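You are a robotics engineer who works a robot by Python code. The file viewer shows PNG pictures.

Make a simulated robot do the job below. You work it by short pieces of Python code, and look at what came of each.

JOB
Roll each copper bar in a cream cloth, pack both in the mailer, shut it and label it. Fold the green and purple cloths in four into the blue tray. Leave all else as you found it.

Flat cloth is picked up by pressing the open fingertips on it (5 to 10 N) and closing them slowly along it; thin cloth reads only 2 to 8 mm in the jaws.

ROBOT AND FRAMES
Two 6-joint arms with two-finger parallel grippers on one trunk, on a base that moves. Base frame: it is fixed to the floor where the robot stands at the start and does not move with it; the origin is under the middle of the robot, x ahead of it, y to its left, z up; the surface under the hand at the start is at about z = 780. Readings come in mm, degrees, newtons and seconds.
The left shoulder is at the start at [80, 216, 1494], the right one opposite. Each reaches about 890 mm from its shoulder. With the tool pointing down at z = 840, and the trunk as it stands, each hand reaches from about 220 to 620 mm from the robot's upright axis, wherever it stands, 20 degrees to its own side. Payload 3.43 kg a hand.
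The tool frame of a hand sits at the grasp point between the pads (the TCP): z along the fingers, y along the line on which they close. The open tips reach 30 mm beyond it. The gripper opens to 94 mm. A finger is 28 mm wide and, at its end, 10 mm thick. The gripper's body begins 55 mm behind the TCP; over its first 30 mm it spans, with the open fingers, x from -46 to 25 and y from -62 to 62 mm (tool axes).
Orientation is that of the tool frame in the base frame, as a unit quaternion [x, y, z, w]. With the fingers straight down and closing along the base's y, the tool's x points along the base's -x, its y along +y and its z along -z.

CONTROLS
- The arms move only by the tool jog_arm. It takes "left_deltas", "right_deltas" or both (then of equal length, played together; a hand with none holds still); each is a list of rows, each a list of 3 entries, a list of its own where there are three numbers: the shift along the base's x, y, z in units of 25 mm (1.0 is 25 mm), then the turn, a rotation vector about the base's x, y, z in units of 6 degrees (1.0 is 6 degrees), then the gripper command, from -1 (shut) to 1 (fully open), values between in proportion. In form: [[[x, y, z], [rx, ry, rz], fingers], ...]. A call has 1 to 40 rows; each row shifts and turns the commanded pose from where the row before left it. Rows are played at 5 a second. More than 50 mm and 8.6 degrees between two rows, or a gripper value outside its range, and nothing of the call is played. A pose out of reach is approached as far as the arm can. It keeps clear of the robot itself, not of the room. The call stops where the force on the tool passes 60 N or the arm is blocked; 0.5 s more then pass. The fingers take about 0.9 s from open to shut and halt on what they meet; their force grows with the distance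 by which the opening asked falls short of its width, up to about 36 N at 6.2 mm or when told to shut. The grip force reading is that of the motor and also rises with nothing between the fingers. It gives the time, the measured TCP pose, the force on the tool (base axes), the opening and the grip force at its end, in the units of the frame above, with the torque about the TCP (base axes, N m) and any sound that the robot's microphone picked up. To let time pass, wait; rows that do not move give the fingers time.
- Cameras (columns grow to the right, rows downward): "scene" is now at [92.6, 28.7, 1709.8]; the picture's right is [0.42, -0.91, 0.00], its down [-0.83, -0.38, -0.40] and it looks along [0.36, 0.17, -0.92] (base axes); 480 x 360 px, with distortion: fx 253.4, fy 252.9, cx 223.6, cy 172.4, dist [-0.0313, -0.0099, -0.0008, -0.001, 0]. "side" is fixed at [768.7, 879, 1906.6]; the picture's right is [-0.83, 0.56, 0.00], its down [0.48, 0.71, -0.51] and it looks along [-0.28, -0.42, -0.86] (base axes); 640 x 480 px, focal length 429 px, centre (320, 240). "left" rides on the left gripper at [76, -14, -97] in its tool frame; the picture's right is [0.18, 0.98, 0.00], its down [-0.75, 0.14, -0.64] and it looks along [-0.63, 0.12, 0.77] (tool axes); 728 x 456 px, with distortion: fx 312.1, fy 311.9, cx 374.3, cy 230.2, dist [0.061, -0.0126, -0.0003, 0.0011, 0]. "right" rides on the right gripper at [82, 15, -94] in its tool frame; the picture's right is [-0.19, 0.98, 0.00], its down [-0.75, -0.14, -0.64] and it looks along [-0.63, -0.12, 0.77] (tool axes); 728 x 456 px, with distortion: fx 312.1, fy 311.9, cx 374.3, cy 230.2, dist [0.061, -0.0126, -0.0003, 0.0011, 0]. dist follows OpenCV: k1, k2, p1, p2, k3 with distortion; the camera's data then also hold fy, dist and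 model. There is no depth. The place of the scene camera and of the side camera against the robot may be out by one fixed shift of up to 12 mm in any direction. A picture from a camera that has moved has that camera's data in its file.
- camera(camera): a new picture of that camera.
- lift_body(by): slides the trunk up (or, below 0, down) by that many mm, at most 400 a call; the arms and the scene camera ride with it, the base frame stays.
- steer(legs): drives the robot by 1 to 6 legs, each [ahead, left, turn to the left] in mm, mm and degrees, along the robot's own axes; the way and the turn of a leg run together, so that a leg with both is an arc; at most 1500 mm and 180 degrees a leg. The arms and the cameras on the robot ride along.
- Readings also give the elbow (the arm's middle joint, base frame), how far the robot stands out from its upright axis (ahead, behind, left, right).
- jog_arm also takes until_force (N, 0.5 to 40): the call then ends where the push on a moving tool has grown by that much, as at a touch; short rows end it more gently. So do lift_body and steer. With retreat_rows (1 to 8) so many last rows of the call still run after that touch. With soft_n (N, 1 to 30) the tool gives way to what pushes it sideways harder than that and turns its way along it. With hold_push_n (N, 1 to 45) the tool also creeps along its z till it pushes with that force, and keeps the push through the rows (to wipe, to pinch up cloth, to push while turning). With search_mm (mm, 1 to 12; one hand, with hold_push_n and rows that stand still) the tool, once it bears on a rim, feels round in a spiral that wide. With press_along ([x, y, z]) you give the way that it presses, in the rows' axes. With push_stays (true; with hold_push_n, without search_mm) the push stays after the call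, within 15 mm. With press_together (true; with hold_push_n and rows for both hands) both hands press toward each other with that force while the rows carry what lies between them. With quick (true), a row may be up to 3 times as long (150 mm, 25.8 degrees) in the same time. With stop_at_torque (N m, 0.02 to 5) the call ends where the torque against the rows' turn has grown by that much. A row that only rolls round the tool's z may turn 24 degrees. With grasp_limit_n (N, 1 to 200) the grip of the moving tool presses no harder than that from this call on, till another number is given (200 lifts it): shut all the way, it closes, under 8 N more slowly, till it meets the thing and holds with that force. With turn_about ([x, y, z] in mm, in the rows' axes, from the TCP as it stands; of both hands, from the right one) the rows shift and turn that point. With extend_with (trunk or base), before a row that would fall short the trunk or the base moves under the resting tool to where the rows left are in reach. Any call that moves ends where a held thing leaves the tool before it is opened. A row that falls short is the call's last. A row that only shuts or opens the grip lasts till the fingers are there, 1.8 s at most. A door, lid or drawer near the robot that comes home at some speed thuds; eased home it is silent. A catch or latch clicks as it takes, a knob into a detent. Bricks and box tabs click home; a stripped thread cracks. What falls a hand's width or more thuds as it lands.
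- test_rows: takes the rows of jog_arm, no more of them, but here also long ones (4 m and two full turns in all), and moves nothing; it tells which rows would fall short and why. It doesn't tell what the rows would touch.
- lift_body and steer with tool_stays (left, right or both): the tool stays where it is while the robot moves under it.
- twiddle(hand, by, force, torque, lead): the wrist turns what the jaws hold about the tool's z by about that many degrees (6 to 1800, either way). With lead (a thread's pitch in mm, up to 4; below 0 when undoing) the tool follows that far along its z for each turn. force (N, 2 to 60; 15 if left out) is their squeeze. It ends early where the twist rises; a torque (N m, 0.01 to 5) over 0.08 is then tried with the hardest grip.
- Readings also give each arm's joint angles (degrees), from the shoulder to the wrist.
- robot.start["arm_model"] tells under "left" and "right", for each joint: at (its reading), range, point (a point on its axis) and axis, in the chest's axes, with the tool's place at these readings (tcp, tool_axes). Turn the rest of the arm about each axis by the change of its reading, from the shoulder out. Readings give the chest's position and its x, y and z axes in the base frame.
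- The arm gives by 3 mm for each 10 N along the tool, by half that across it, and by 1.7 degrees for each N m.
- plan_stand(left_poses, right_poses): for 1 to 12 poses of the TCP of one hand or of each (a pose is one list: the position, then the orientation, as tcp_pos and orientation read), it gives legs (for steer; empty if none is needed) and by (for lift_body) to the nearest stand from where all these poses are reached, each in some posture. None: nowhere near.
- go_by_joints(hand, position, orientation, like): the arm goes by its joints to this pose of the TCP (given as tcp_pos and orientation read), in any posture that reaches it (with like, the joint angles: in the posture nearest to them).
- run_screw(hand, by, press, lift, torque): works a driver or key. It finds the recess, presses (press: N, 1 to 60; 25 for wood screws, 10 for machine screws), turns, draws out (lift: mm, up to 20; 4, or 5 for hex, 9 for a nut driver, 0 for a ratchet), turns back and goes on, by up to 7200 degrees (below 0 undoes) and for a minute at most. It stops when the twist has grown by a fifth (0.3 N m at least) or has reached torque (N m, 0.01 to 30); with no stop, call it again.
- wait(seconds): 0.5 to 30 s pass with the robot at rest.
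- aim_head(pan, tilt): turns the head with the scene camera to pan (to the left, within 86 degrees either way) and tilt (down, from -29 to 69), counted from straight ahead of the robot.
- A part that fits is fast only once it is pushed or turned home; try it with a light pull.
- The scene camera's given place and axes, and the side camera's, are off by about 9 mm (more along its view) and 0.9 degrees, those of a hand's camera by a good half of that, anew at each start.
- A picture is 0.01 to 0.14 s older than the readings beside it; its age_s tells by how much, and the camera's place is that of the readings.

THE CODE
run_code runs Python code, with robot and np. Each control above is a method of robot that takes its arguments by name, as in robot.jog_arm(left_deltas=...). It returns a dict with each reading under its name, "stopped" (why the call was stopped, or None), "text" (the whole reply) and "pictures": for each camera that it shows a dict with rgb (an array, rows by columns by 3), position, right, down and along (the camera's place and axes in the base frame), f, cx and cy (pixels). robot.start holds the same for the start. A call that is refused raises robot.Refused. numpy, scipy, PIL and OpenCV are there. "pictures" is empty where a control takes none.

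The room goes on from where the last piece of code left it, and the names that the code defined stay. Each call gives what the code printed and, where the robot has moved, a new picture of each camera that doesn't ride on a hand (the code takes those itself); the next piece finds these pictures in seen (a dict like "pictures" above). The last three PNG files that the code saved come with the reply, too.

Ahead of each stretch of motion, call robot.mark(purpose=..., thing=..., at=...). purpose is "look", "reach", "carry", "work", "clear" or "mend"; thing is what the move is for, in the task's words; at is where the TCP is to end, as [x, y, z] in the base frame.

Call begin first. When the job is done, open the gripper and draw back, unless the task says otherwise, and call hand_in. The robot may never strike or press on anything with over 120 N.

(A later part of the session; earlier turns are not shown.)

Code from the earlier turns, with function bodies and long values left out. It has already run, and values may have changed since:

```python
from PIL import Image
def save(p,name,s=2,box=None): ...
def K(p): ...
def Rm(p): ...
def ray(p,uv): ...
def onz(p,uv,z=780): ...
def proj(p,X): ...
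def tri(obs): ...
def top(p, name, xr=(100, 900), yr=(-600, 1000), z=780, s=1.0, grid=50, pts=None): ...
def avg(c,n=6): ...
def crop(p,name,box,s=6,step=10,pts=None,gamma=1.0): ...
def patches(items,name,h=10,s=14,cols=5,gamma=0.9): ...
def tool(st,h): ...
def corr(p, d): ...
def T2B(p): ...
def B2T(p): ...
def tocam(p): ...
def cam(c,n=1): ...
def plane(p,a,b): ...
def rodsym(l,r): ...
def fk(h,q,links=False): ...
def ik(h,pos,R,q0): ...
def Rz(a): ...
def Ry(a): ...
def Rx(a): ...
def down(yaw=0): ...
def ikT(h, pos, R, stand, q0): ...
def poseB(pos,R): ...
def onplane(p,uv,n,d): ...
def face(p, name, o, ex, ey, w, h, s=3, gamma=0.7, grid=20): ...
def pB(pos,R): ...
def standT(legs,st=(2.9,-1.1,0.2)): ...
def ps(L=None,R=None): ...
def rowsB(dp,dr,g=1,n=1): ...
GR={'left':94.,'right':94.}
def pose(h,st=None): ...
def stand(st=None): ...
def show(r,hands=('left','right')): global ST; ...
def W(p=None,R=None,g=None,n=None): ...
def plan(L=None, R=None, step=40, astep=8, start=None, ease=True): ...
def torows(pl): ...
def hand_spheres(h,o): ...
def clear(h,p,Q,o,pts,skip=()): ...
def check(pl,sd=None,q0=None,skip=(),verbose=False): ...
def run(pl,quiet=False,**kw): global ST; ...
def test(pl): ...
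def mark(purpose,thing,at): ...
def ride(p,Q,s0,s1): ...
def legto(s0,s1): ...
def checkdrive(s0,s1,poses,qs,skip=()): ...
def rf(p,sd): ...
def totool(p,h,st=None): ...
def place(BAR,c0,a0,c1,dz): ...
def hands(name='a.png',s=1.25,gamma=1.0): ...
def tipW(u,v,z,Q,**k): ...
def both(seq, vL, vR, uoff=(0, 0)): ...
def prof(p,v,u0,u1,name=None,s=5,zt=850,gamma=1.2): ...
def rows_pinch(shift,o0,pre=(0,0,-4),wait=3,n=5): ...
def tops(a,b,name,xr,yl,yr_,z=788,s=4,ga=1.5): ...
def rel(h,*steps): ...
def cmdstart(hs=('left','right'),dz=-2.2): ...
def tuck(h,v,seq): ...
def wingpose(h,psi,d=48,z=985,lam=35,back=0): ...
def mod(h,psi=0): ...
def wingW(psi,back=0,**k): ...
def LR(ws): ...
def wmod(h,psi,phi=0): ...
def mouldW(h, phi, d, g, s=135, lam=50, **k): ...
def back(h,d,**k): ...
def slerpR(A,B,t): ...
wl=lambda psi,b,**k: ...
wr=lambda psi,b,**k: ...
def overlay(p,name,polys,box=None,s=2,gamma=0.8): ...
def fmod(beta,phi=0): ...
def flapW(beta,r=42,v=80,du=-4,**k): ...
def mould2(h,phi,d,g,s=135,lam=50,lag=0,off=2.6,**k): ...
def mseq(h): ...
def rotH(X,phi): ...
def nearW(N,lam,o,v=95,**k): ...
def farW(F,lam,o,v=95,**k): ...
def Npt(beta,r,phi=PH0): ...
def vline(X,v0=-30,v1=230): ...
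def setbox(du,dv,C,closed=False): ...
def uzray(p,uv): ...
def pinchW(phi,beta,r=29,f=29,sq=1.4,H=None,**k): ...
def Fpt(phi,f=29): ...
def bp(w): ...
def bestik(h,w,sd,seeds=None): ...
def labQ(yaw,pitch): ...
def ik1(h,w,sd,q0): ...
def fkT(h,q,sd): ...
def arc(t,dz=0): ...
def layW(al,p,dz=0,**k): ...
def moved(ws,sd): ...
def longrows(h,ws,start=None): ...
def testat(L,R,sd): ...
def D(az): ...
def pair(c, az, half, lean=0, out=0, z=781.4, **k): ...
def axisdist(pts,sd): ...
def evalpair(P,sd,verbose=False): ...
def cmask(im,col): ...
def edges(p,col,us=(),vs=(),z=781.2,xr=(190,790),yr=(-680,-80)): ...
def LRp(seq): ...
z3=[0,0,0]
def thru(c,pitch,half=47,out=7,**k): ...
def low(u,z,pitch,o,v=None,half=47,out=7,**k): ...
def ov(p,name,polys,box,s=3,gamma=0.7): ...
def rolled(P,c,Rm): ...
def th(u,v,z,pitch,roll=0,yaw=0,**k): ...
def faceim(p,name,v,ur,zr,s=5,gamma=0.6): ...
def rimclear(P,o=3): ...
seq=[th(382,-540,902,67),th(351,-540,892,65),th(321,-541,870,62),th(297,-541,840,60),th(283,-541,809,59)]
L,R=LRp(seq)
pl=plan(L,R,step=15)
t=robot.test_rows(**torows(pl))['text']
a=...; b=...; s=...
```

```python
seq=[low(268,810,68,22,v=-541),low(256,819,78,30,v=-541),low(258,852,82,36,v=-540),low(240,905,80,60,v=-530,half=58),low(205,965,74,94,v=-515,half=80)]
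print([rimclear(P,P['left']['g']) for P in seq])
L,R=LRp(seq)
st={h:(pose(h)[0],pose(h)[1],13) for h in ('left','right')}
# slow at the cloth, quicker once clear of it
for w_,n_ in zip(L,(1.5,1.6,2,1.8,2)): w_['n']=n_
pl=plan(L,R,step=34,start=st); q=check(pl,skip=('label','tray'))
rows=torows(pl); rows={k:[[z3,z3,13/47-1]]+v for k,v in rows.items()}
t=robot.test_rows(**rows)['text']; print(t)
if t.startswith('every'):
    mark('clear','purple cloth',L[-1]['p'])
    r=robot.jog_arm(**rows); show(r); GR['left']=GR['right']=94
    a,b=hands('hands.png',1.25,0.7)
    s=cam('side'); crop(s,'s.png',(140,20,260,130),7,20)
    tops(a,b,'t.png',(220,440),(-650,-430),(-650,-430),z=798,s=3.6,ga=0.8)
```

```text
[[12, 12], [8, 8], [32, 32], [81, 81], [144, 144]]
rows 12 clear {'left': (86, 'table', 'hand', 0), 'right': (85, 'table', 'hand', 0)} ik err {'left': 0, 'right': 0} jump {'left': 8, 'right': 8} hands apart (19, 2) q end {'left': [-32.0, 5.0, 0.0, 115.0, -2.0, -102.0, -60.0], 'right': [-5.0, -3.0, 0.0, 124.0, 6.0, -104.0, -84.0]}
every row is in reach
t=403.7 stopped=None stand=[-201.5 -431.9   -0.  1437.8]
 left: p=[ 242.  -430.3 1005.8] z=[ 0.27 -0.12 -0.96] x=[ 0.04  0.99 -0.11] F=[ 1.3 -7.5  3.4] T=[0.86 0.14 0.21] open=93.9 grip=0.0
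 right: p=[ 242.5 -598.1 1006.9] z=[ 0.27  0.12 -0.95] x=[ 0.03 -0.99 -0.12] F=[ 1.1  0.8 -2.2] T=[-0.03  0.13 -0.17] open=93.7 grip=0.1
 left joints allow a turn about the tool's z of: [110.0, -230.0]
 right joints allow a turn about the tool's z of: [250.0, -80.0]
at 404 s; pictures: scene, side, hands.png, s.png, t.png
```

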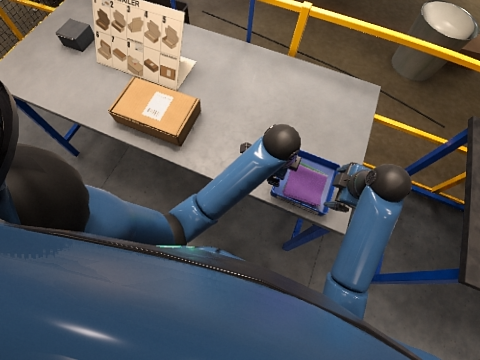

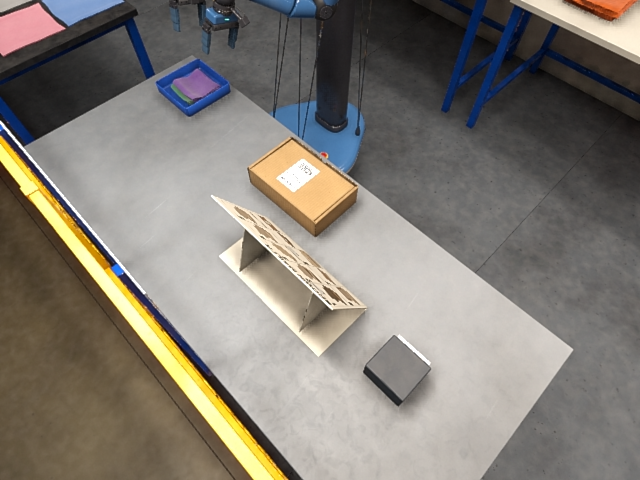

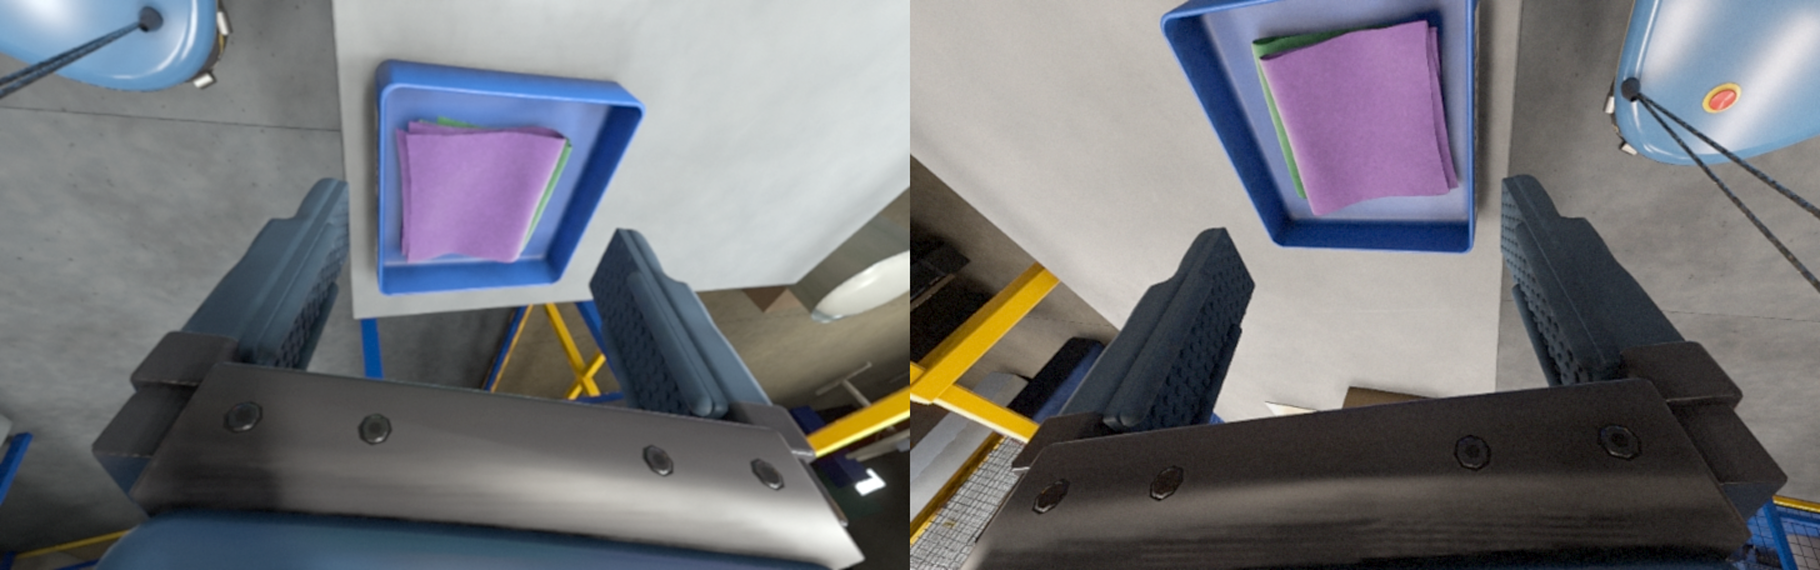

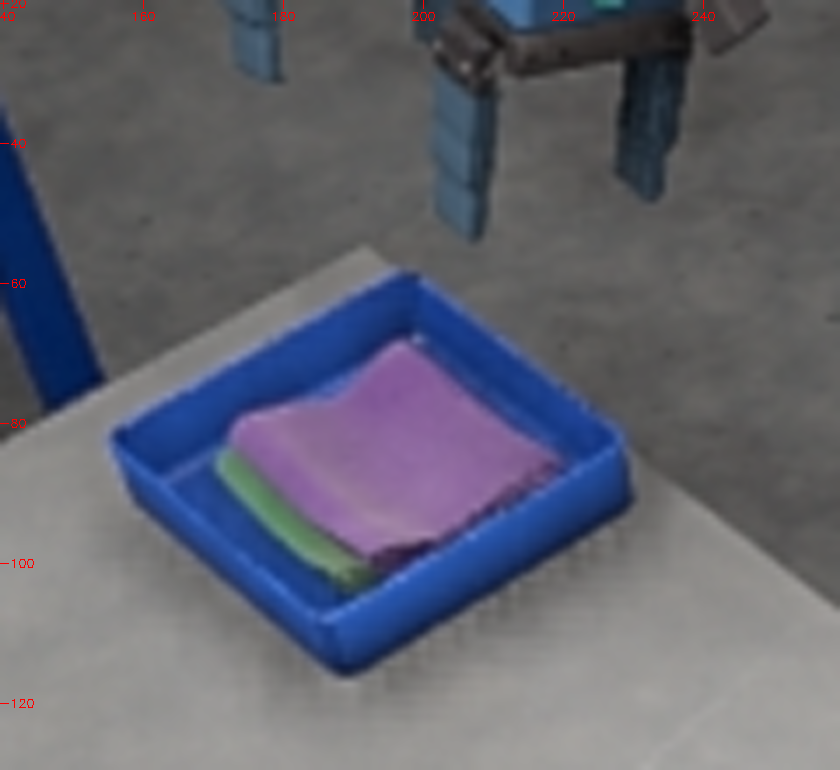

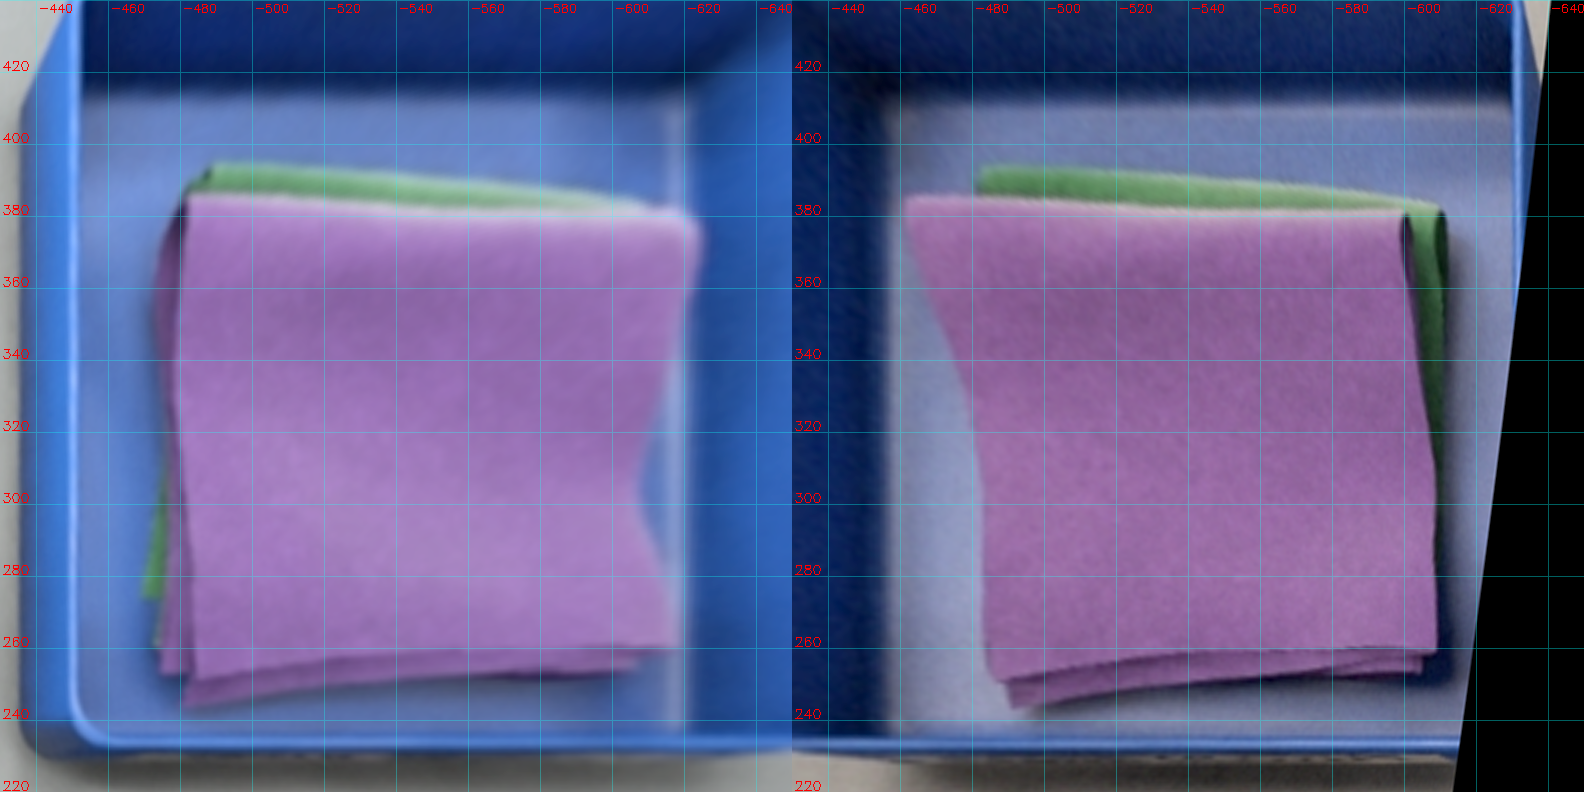

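```python
print('fold top, open side',tri([(a,(563/1.25,139/1.25)),(b,((1315-910)/1.25,216/1.25))]))
print('fold top, fold side',tri([(a,(519/1.25,260/1.25)),(b,((1262-910)/1.25,59/1.25))]))
print('top corner',tri([(a,(404/1.25,133/1.25)),(b,((1447-910)/1.25,194/1.25))]))
s=cam('side'); sc=cam('scene')
crop(s,'s.png',(200,120,450,420),4,50)
crop(sc,'sc.png',(40,0,230,160),6,20)
top(s,'st.png',(230,500),(-100,290),860,3,50)
try:
    p0=robot.start['pictures']['side']; Image.fromarray(np.hstack([p0['rgb'],s['rgb']])).save('cmp.png')
except Exception as e: print(e)
```

```text
fold top, open side (array([ 372.54, -473.7 ,  815.59]), [array([0.2, 0.1]), array([ 0.1, -0. ])])
fold top, fold side (array([ 370.69, -604.15,  815.11]), [array([-1.8, -0.6]), array([-2.7,  0.9])])
top corner (array([ 251.33, -483.89,  797.84]), [array([1.2, 0.2]), array([ 1.1, -0.1])])
at 404 s; pictures: sc.png, st.png, cmp.png
```

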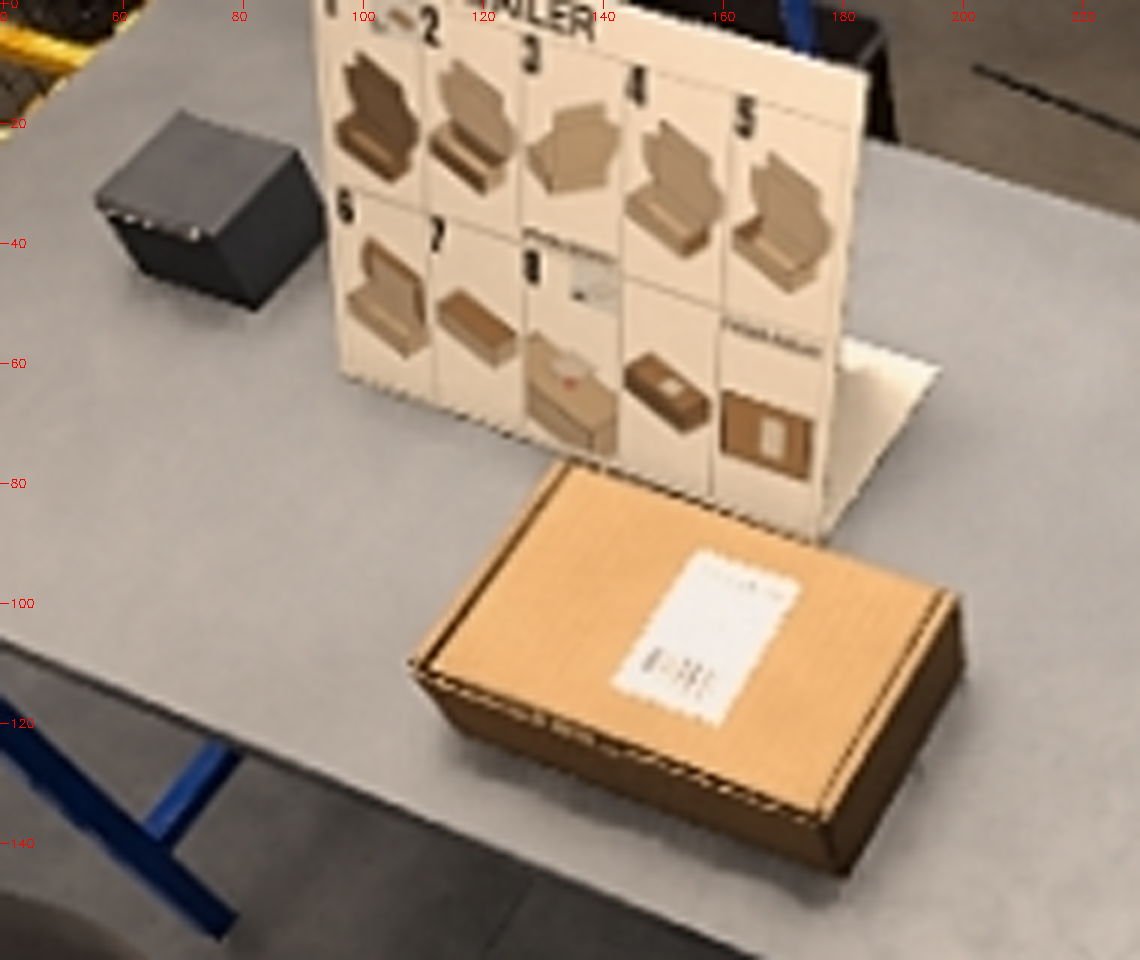

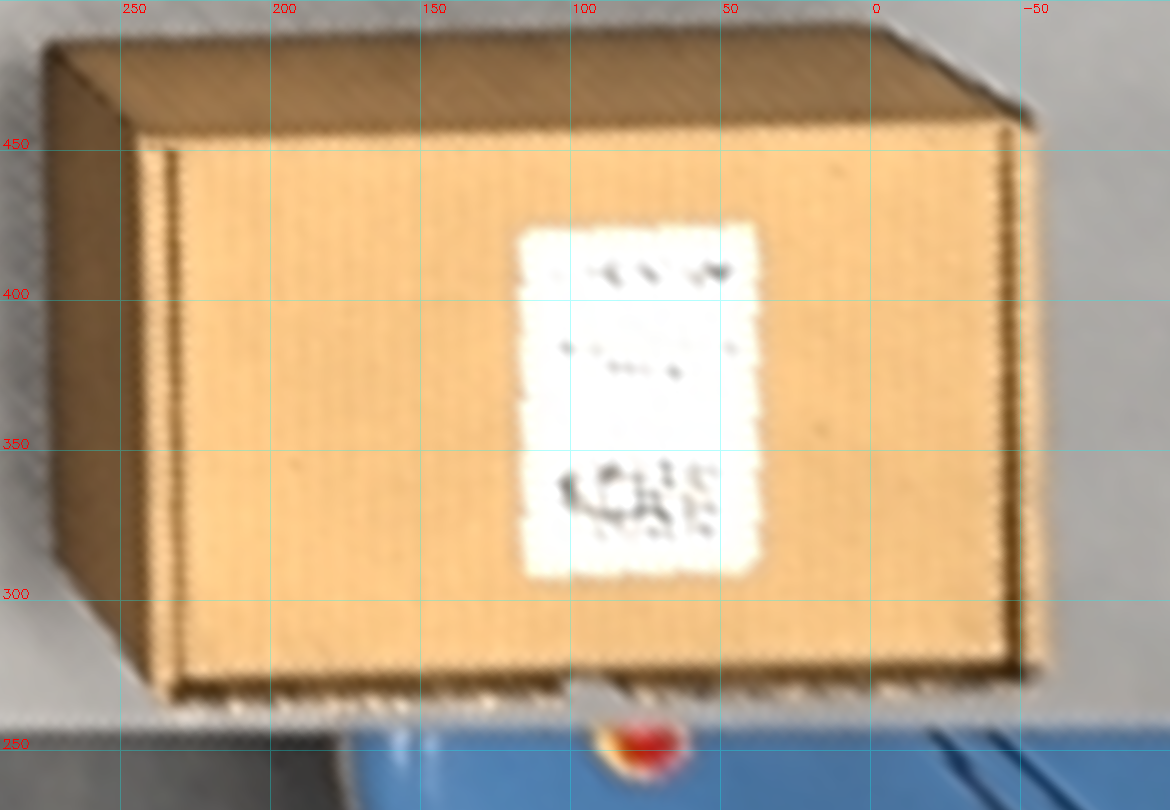

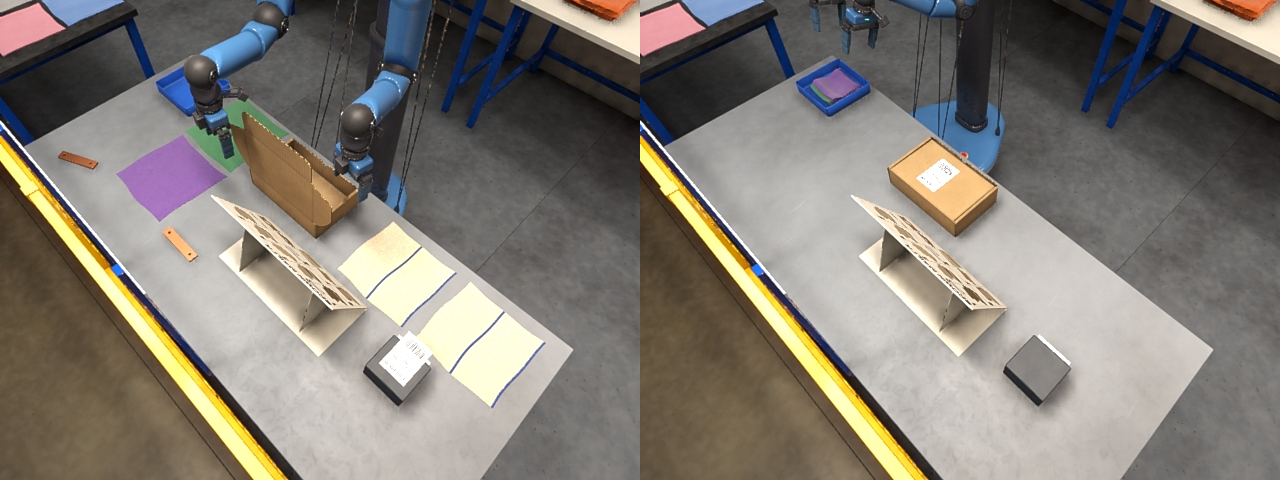

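Request:
hand_in()

```text
Handed in.
```

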